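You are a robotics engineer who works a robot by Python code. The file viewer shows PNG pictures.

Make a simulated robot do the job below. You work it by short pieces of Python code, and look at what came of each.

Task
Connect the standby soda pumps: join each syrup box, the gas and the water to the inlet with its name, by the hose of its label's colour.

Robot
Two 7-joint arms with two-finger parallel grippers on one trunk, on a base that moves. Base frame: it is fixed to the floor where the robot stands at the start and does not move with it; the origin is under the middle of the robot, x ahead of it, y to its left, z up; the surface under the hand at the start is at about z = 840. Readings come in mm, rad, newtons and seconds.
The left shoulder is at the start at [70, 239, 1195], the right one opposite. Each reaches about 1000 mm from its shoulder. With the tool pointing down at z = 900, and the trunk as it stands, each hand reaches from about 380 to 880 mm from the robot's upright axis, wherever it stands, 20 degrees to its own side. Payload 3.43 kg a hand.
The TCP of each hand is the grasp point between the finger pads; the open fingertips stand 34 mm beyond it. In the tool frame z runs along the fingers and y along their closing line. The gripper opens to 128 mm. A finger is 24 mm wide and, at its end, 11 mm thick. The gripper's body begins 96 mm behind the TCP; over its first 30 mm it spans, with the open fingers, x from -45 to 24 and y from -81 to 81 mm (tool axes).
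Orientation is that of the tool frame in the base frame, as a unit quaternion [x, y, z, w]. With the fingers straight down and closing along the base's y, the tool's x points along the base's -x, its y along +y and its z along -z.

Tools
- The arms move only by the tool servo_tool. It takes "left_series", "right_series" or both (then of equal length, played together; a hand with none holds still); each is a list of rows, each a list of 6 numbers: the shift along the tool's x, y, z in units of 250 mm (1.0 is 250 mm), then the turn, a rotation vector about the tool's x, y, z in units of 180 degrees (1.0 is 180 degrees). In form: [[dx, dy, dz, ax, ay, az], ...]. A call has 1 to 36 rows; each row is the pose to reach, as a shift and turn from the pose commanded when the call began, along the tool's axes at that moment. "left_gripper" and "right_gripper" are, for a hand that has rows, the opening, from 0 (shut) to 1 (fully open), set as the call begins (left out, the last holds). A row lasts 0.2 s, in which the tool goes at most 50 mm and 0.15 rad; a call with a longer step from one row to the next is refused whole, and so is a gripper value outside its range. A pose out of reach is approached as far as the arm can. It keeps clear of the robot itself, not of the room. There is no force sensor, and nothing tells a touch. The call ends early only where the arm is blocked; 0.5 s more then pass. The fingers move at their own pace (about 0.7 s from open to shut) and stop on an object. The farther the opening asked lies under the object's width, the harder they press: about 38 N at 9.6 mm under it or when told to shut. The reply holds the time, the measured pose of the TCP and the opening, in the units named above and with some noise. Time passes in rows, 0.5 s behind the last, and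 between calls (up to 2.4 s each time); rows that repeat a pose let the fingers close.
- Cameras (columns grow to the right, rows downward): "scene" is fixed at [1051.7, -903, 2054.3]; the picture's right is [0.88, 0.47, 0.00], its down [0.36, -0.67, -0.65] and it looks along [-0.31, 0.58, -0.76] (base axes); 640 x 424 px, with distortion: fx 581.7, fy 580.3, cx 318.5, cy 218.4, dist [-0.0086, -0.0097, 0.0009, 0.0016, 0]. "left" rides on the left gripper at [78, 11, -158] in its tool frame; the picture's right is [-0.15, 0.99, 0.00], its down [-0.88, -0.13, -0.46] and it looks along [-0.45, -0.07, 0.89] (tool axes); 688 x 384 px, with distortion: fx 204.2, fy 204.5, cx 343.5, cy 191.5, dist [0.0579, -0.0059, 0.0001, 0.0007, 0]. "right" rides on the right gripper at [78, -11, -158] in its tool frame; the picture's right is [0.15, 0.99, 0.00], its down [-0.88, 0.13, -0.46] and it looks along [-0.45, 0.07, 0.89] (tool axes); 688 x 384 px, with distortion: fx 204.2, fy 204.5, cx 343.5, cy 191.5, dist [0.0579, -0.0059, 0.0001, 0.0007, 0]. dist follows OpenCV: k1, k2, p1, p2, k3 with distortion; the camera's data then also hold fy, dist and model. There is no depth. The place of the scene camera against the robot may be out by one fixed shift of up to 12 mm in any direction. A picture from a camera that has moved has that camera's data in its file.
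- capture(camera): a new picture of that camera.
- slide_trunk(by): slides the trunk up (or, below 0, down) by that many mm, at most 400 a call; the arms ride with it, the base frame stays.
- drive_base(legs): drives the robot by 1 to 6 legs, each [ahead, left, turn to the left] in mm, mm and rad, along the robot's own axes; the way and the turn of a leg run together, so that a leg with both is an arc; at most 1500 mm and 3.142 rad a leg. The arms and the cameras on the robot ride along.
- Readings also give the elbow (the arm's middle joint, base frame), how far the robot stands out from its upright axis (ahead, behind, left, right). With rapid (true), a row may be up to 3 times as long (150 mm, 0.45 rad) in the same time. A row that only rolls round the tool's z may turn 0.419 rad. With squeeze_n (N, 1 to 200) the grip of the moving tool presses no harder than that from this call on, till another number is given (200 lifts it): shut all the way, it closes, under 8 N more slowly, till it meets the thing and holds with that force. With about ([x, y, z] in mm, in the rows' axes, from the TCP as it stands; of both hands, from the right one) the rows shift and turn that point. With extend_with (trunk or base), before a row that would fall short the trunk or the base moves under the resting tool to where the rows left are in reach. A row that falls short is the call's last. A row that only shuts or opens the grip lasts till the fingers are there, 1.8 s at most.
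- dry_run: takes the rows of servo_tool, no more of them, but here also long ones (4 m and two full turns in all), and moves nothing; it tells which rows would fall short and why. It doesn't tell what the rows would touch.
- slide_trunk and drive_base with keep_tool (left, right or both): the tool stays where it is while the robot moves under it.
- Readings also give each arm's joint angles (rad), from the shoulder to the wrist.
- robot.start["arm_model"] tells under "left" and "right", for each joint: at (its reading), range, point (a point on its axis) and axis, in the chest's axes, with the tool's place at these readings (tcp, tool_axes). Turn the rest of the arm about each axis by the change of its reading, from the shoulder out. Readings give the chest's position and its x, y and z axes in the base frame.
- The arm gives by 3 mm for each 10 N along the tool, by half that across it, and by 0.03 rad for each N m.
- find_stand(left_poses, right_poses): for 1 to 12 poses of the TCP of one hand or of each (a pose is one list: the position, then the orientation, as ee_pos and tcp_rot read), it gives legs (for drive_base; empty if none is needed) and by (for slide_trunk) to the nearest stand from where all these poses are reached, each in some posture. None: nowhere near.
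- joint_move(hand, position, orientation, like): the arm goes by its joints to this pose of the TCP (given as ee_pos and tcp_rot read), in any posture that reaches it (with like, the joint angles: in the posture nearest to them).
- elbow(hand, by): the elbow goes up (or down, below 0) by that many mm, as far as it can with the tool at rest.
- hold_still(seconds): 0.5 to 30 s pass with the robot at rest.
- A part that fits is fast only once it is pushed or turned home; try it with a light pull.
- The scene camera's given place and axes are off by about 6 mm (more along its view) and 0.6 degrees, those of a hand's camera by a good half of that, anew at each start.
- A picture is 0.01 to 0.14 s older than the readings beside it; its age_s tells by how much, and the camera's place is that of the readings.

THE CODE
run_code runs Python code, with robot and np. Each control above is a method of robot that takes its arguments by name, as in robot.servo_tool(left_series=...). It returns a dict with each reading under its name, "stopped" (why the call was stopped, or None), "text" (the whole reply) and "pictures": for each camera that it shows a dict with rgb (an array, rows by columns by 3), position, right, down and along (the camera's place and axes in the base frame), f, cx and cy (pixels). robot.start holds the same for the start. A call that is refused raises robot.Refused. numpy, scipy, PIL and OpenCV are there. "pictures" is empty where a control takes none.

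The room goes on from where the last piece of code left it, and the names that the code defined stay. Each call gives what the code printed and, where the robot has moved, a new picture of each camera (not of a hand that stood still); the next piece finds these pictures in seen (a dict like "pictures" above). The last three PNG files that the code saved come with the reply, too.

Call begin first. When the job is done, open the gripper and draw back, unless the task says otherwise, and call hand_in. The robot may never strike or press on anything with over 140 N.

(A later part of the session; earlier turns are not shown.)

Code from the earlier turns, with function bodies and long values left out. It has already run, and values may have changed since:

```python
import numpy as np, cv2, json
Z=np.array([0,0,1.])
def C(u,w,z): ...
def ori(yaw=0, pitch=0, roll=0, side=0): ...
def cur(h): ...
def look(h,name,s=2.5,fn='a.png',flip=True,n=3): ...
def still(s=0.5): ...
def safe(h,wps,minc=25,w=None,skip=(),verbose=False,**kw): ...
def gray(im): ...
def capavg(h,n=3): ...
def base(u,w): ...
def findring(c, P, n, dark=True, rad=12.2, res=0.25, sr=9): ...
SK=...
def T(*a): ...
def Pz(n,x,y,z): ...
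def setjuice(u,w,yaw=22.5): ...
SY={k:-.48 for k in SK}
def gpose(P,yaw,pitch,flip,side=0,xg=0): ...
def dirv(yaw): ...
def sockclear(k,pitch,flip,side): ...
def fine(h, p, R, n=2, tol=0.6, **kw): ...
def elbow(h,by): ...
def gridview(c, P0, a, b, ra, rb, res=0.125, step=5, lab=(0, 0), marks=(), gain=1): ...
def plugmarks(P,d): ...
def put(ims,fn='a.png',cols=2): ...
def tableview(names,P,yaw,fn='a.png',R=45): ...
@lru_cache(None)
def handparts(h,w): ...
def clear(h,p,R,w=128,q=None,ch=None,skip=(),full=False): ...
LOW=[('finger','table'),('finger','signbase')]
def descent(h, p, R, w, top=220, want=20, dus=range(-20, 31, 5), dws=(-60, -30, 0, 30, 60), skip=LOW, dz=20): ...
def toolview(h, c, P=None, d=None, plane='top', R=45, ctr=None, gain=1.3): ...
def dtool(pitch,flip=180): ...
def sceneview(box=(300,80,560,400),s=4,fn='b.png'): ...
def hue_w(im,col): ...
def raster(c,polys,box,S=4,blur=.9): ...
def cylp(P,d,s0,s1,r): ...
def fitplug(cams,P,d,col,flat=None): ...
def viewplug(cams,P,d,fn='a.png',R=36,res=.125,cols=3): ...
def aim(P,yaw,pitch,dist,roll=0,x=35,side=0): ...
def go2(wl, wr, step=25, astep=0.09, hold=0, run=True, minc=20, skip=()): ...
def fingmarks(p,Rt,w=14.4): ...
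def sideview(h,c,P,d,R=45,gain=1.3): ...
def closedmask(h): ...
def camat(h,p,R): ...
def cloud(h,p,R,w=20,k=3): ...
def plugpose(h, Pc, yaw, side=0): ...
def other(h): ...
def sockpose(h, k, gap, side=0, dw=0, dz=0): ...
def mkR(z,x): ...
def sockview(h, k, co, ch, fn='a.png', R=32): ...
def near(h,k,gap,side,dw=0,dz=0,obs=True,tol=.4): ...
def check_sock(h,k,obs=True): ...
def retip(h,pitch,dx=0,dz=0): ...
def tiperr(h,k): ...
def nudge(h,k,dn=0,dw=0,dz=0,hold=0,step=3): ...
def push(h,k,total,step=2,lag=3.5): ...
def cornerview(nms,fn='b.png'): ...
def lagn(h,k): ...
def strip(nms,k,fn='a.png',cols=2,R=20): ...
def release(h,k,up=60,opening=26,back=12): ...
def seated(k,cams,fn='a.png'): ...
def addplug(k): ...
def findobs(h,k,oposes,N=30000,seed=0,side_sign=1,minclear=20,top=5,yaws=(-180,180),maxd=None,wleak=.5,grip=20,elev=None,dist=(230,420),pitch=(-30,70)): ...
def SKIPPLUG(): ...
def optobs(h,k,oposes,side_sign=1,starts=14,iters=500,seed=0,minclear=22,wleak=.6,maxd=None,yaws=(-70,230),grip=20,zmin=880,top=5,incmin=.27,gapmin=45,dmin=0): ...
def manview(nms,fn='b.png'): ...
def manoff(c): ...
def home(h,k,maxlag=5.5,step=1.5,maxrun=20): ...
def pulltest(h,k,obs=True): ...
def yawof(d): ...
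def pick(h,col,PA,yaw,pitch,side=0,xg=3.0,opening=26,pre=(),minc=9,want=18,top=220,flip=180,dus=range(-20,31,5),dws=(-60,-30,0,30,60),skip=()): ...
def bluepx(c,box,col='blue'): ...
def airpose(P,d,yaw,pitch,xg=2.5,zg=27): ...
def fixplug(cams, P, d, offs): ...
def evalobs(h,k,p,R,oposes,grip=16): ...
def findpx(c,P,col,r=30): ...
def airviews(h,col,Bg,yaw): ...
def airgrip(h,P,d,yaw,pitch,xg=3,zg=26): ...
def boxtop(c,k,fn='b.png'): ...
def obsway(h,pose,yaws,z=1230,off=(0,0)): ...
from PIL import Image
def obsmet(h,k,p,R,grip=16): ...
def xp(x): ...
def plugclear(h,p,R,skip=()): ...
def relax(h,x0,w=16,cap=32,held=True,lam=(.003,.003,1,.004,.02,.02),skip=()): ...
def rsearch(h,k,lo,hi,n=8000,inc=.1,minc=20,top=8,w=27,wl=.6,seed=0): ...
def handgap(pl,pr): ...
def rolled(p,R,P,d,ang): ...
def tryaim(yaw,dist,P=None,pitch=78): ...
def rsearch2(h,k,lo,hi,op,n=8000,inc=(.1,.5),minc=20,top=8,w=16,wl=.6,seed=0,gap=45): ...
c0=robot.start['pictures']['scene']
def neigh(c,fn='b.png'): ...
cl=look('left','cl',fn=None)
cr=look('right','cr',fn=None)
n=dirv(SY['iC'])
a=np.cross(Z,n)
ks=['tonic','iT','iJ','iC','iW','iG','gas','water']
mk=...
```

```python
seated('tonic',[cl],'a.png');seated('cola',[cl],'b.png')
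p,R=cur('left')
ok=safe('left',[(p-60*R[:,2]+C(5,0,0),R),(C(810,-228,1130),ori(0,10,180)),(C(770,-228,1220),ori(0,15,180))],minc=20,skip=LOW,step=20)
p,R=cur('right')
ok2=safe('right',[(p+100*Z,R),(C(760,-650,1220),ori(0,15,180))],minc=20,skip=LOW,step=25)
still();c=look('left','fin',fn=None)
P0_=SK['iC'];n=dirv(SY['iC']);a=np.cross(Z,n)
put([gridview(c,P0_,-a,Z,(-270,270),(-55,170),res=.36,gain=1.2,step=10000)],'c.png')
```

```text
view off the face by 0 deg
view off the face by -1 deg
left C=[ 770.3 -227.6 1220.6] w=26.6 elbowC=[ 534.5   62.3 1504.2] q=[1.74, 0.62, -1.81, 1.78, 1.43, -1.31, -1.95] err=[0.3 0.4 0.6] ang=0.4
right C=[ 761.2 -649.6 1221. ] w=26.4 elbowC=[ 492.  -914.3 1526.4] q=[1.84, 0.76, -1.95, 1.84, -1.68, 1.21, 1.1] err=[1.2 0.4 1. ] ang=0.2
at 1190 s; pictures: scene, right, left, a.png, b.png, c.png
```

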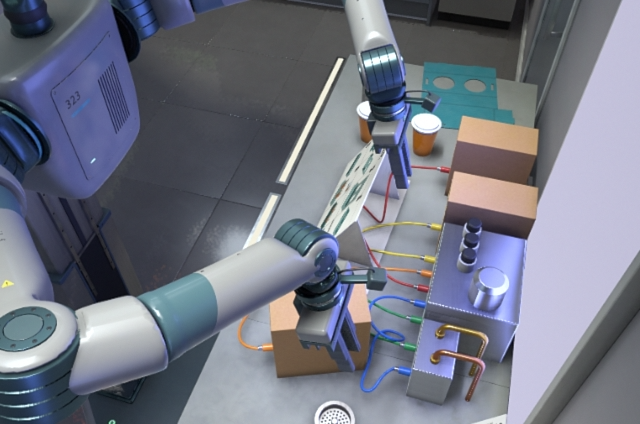

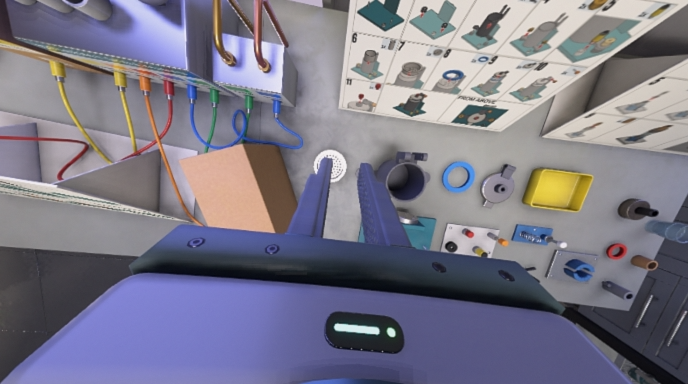

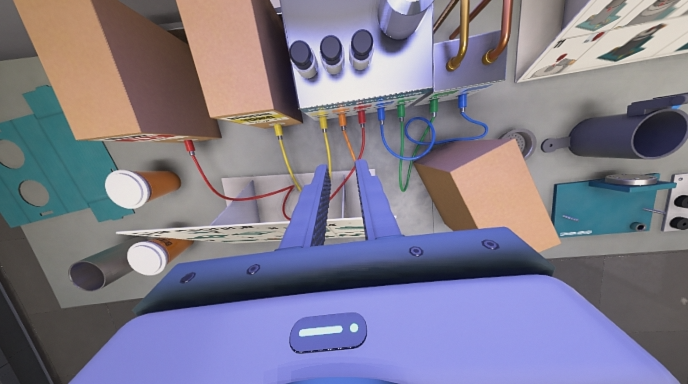

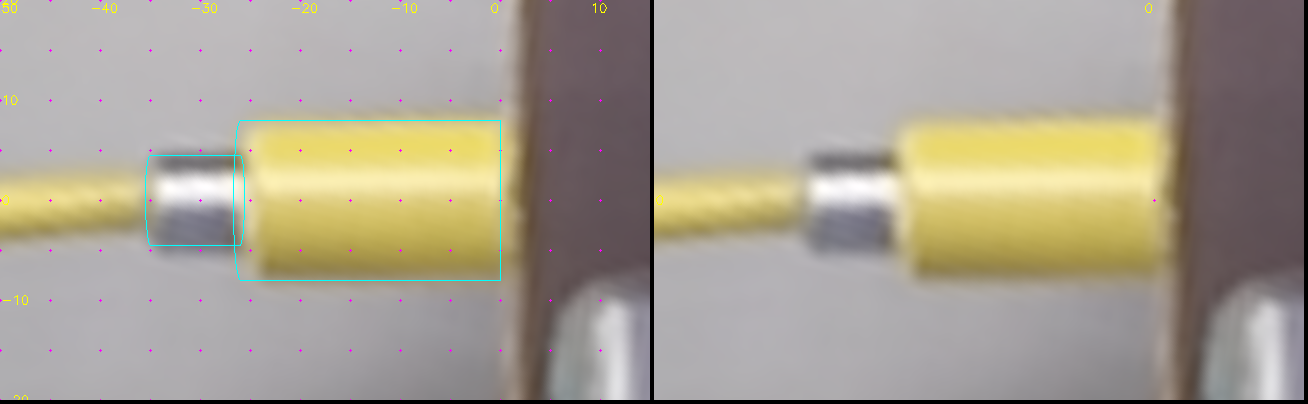

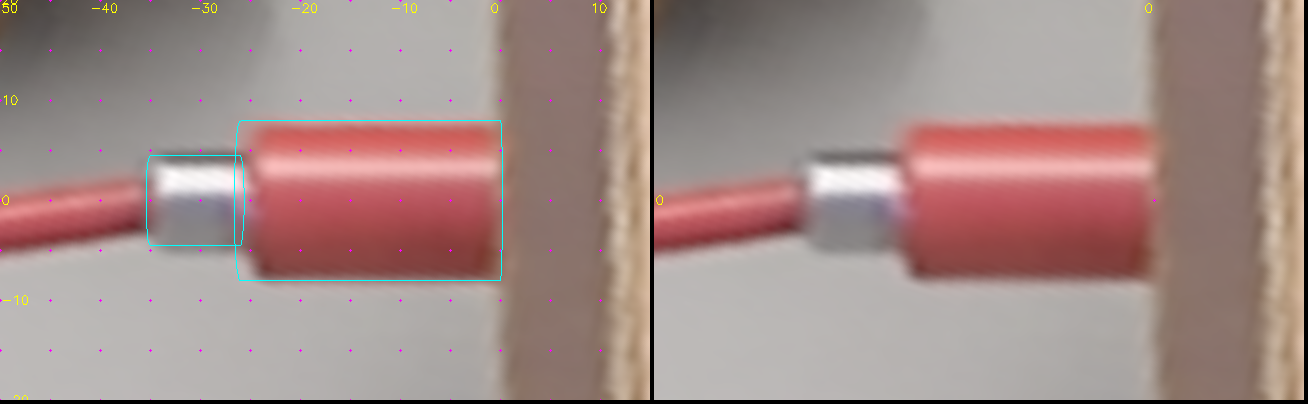

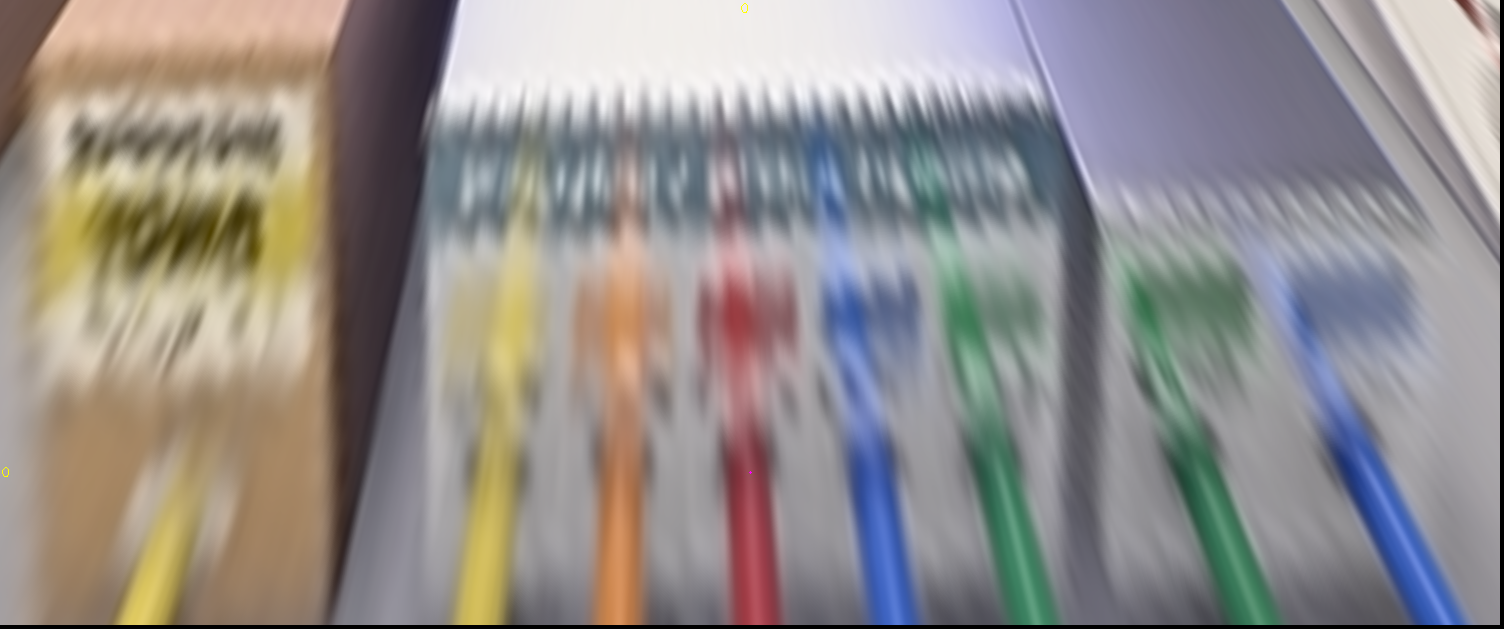

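```python
ok=safe('left',[(C(720,-180,1330),ori(0,10,180))],grip=1.0,w=128,minc=20)
ok=safe('right',[(C(690,-620,1330),ori(10,10,180))],grip=1.0,w=128,minc=20)
base(5,-400)
t=(C(520,-560,1180),ori(22.5,13,180));ok=safe('right',[t],w=128,minc=25)
still(2);cr=look('right','cr',fn=None);seated('juice',[cr],'a.png')
safe('right',[(C(520,-700,1380),ori(0,10,180))],w=128)
safe('left',[(C(520,-130,1380),ori(0,10,180))],w=128)
still(3);c=capavg('scene',3);box=(200,30,600,424)
A=Image.fromarray(np.asarray(c0['rgb']).astype(np.uint8)).crop(box).resize((800,788),Image.BICUBIC)
B=Image.fromarray(c['rgb'].clip(0,255).astype(np.uint8)).crop(box).resize((800,788),Image.BICUBIC)
im=Image.new('RGB',(1600,788));im.paste(A,(0,0));im.paste(B,(800,0));im.save('c.png')
```

```text
left C=[ 719.5 -179.  1331.1] w=128.1 elbowC=[ 487.3  106.4 1560.2] q=[1.92, 0.74, -1.74, 1.87, 1.67, -1.48, -2.04] err=[-0.5  1.   1.1] ang=0.2
right C=[ 688.4 -619.7 1330.8] w=127.8 elbowC=[ 469.2 -916.5 1585.4] q=[2.01, 0.78, -1.85, 1.97, -1.42, 1.39, 0.99] err=[-1.6  0.3  0.8] ang=0.5
None [   0.4 -403.2    0. ] -0.055435656409699705
left C=[ 620.2 -179.1 1329.8] w=128.1 elbowC=[ 389.1  104.8 1557.7] q=[1.91, 0.74, -1.74, 1.86, 1.67, -1.48, -2.05]
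right C=[ 590.4 -620.5 1328.9] w=127.8 elbowC=[ 372.5 -917.1 1585.4] q=[2.01, 0.78, -1.85, 1.96, -1.42, 1.39, 0.98]
right C=[ 516.3 -559.3 1183.2] w=127.8 elbowC=[ 409.6 -899.3 1512.2] q=[1.79, 0.72, -1.96, 2.25, -1.82, 1.19, 1.18] err=[-3.7  0.7  3.2] ang=0.3
view off the face by 4 deg
right C=[ 517.7 -699.7 1381.2] w=127.8 elbowC=[ 287.5 -982.6 1587.9] q=[2.16, 1.0, -1.82, 2.13, -1.34, 1.54, 1.1] err=[-2.3  0.3  1.2] ang=0.5
left C=[ 519.5 -126.8 1381. ] w=128.1 elbowC=[ 314.8  167.7 1573.8] q=[2.04, 0.96, -1.68, 2.13, 1.78, -1.59, -1.98] err=[-0.5  3.2  1. ] ang=0.4
at 1207 s; pictures: scene, right, left, a.png, c.png
```

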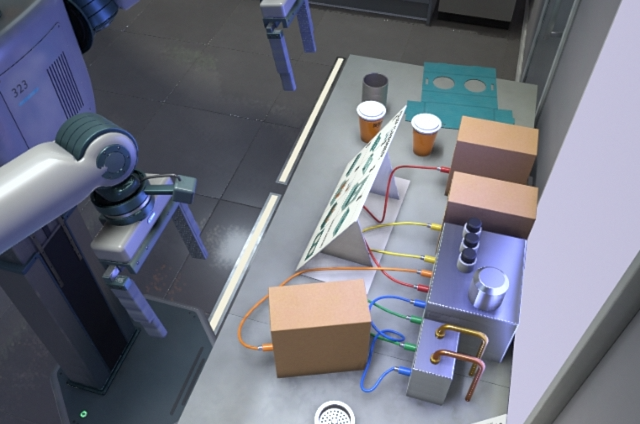

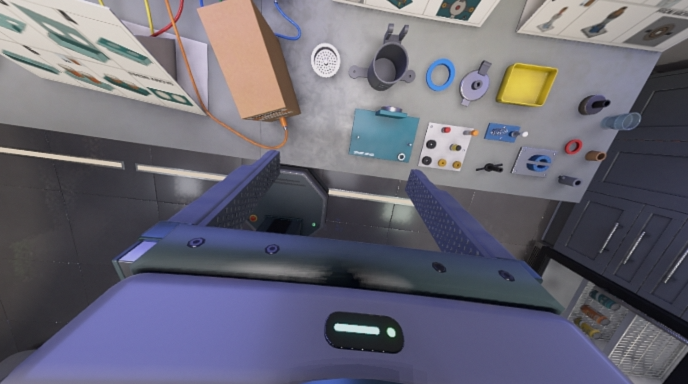

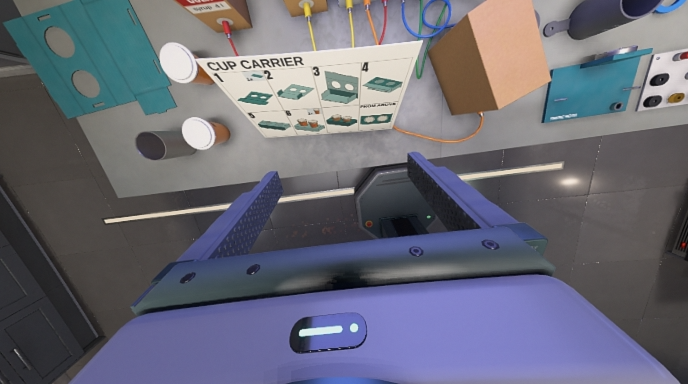

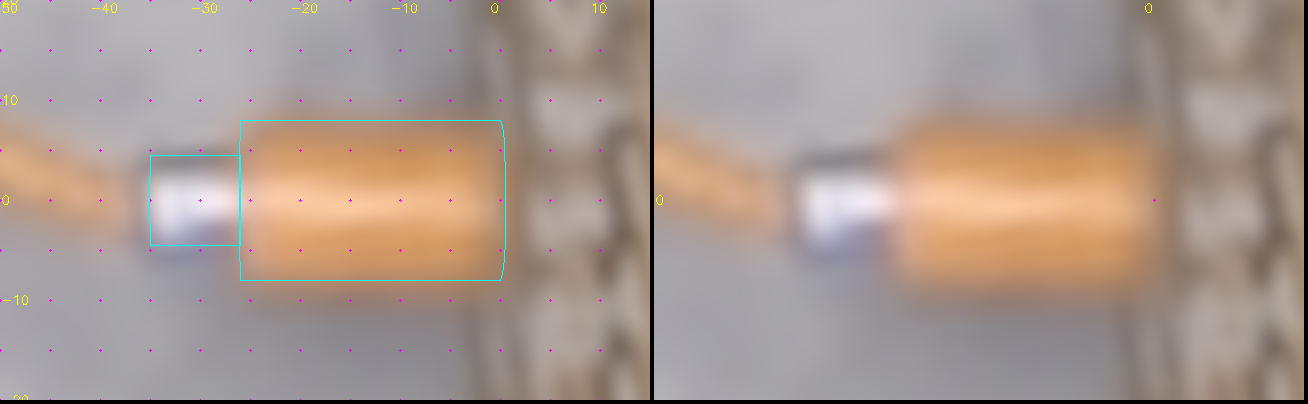

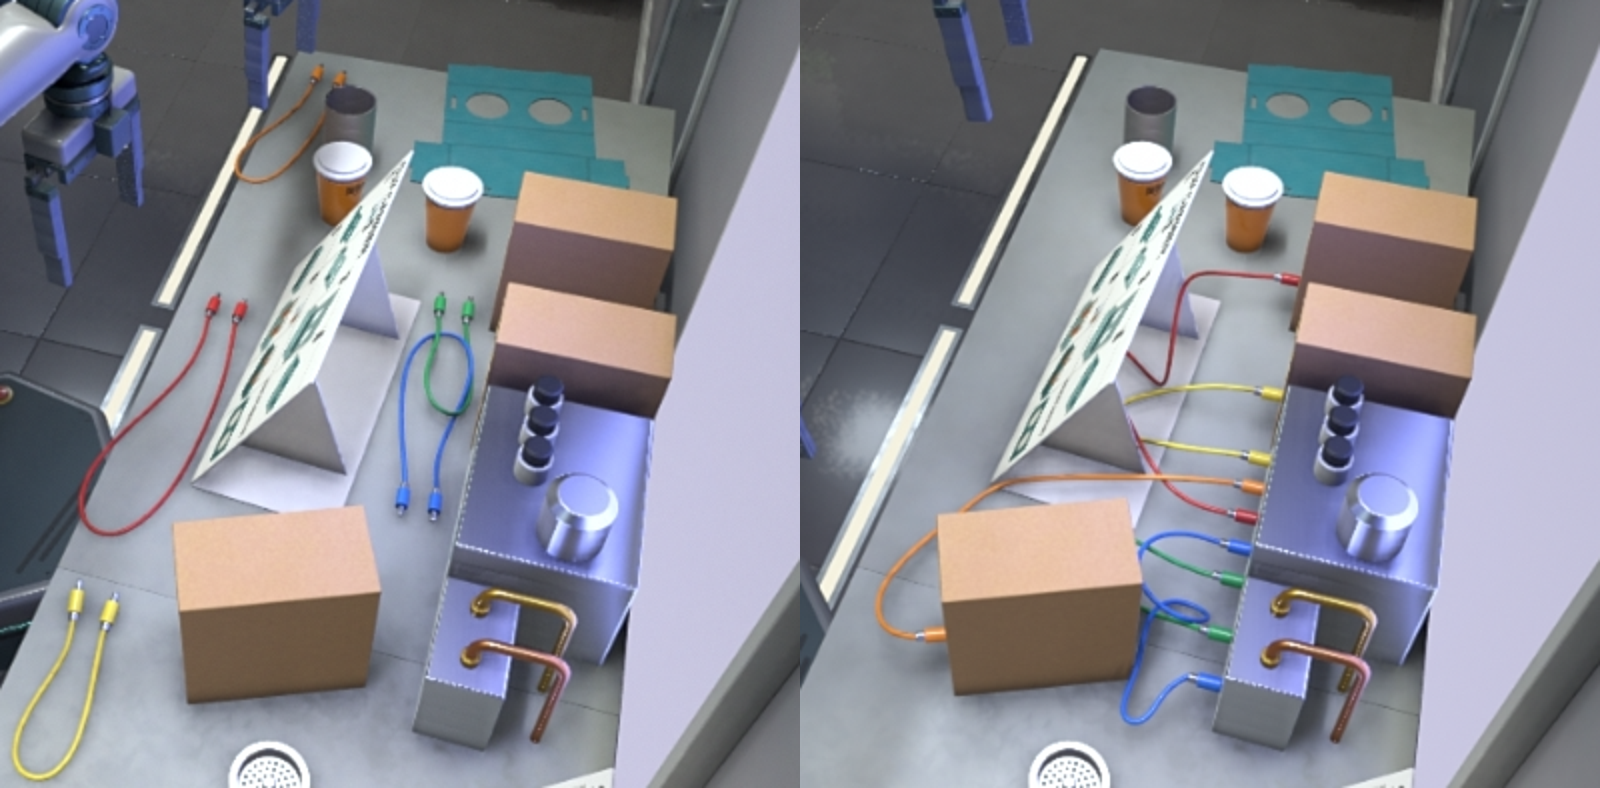

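Request:
hand_in()

```text
Handed in.
```

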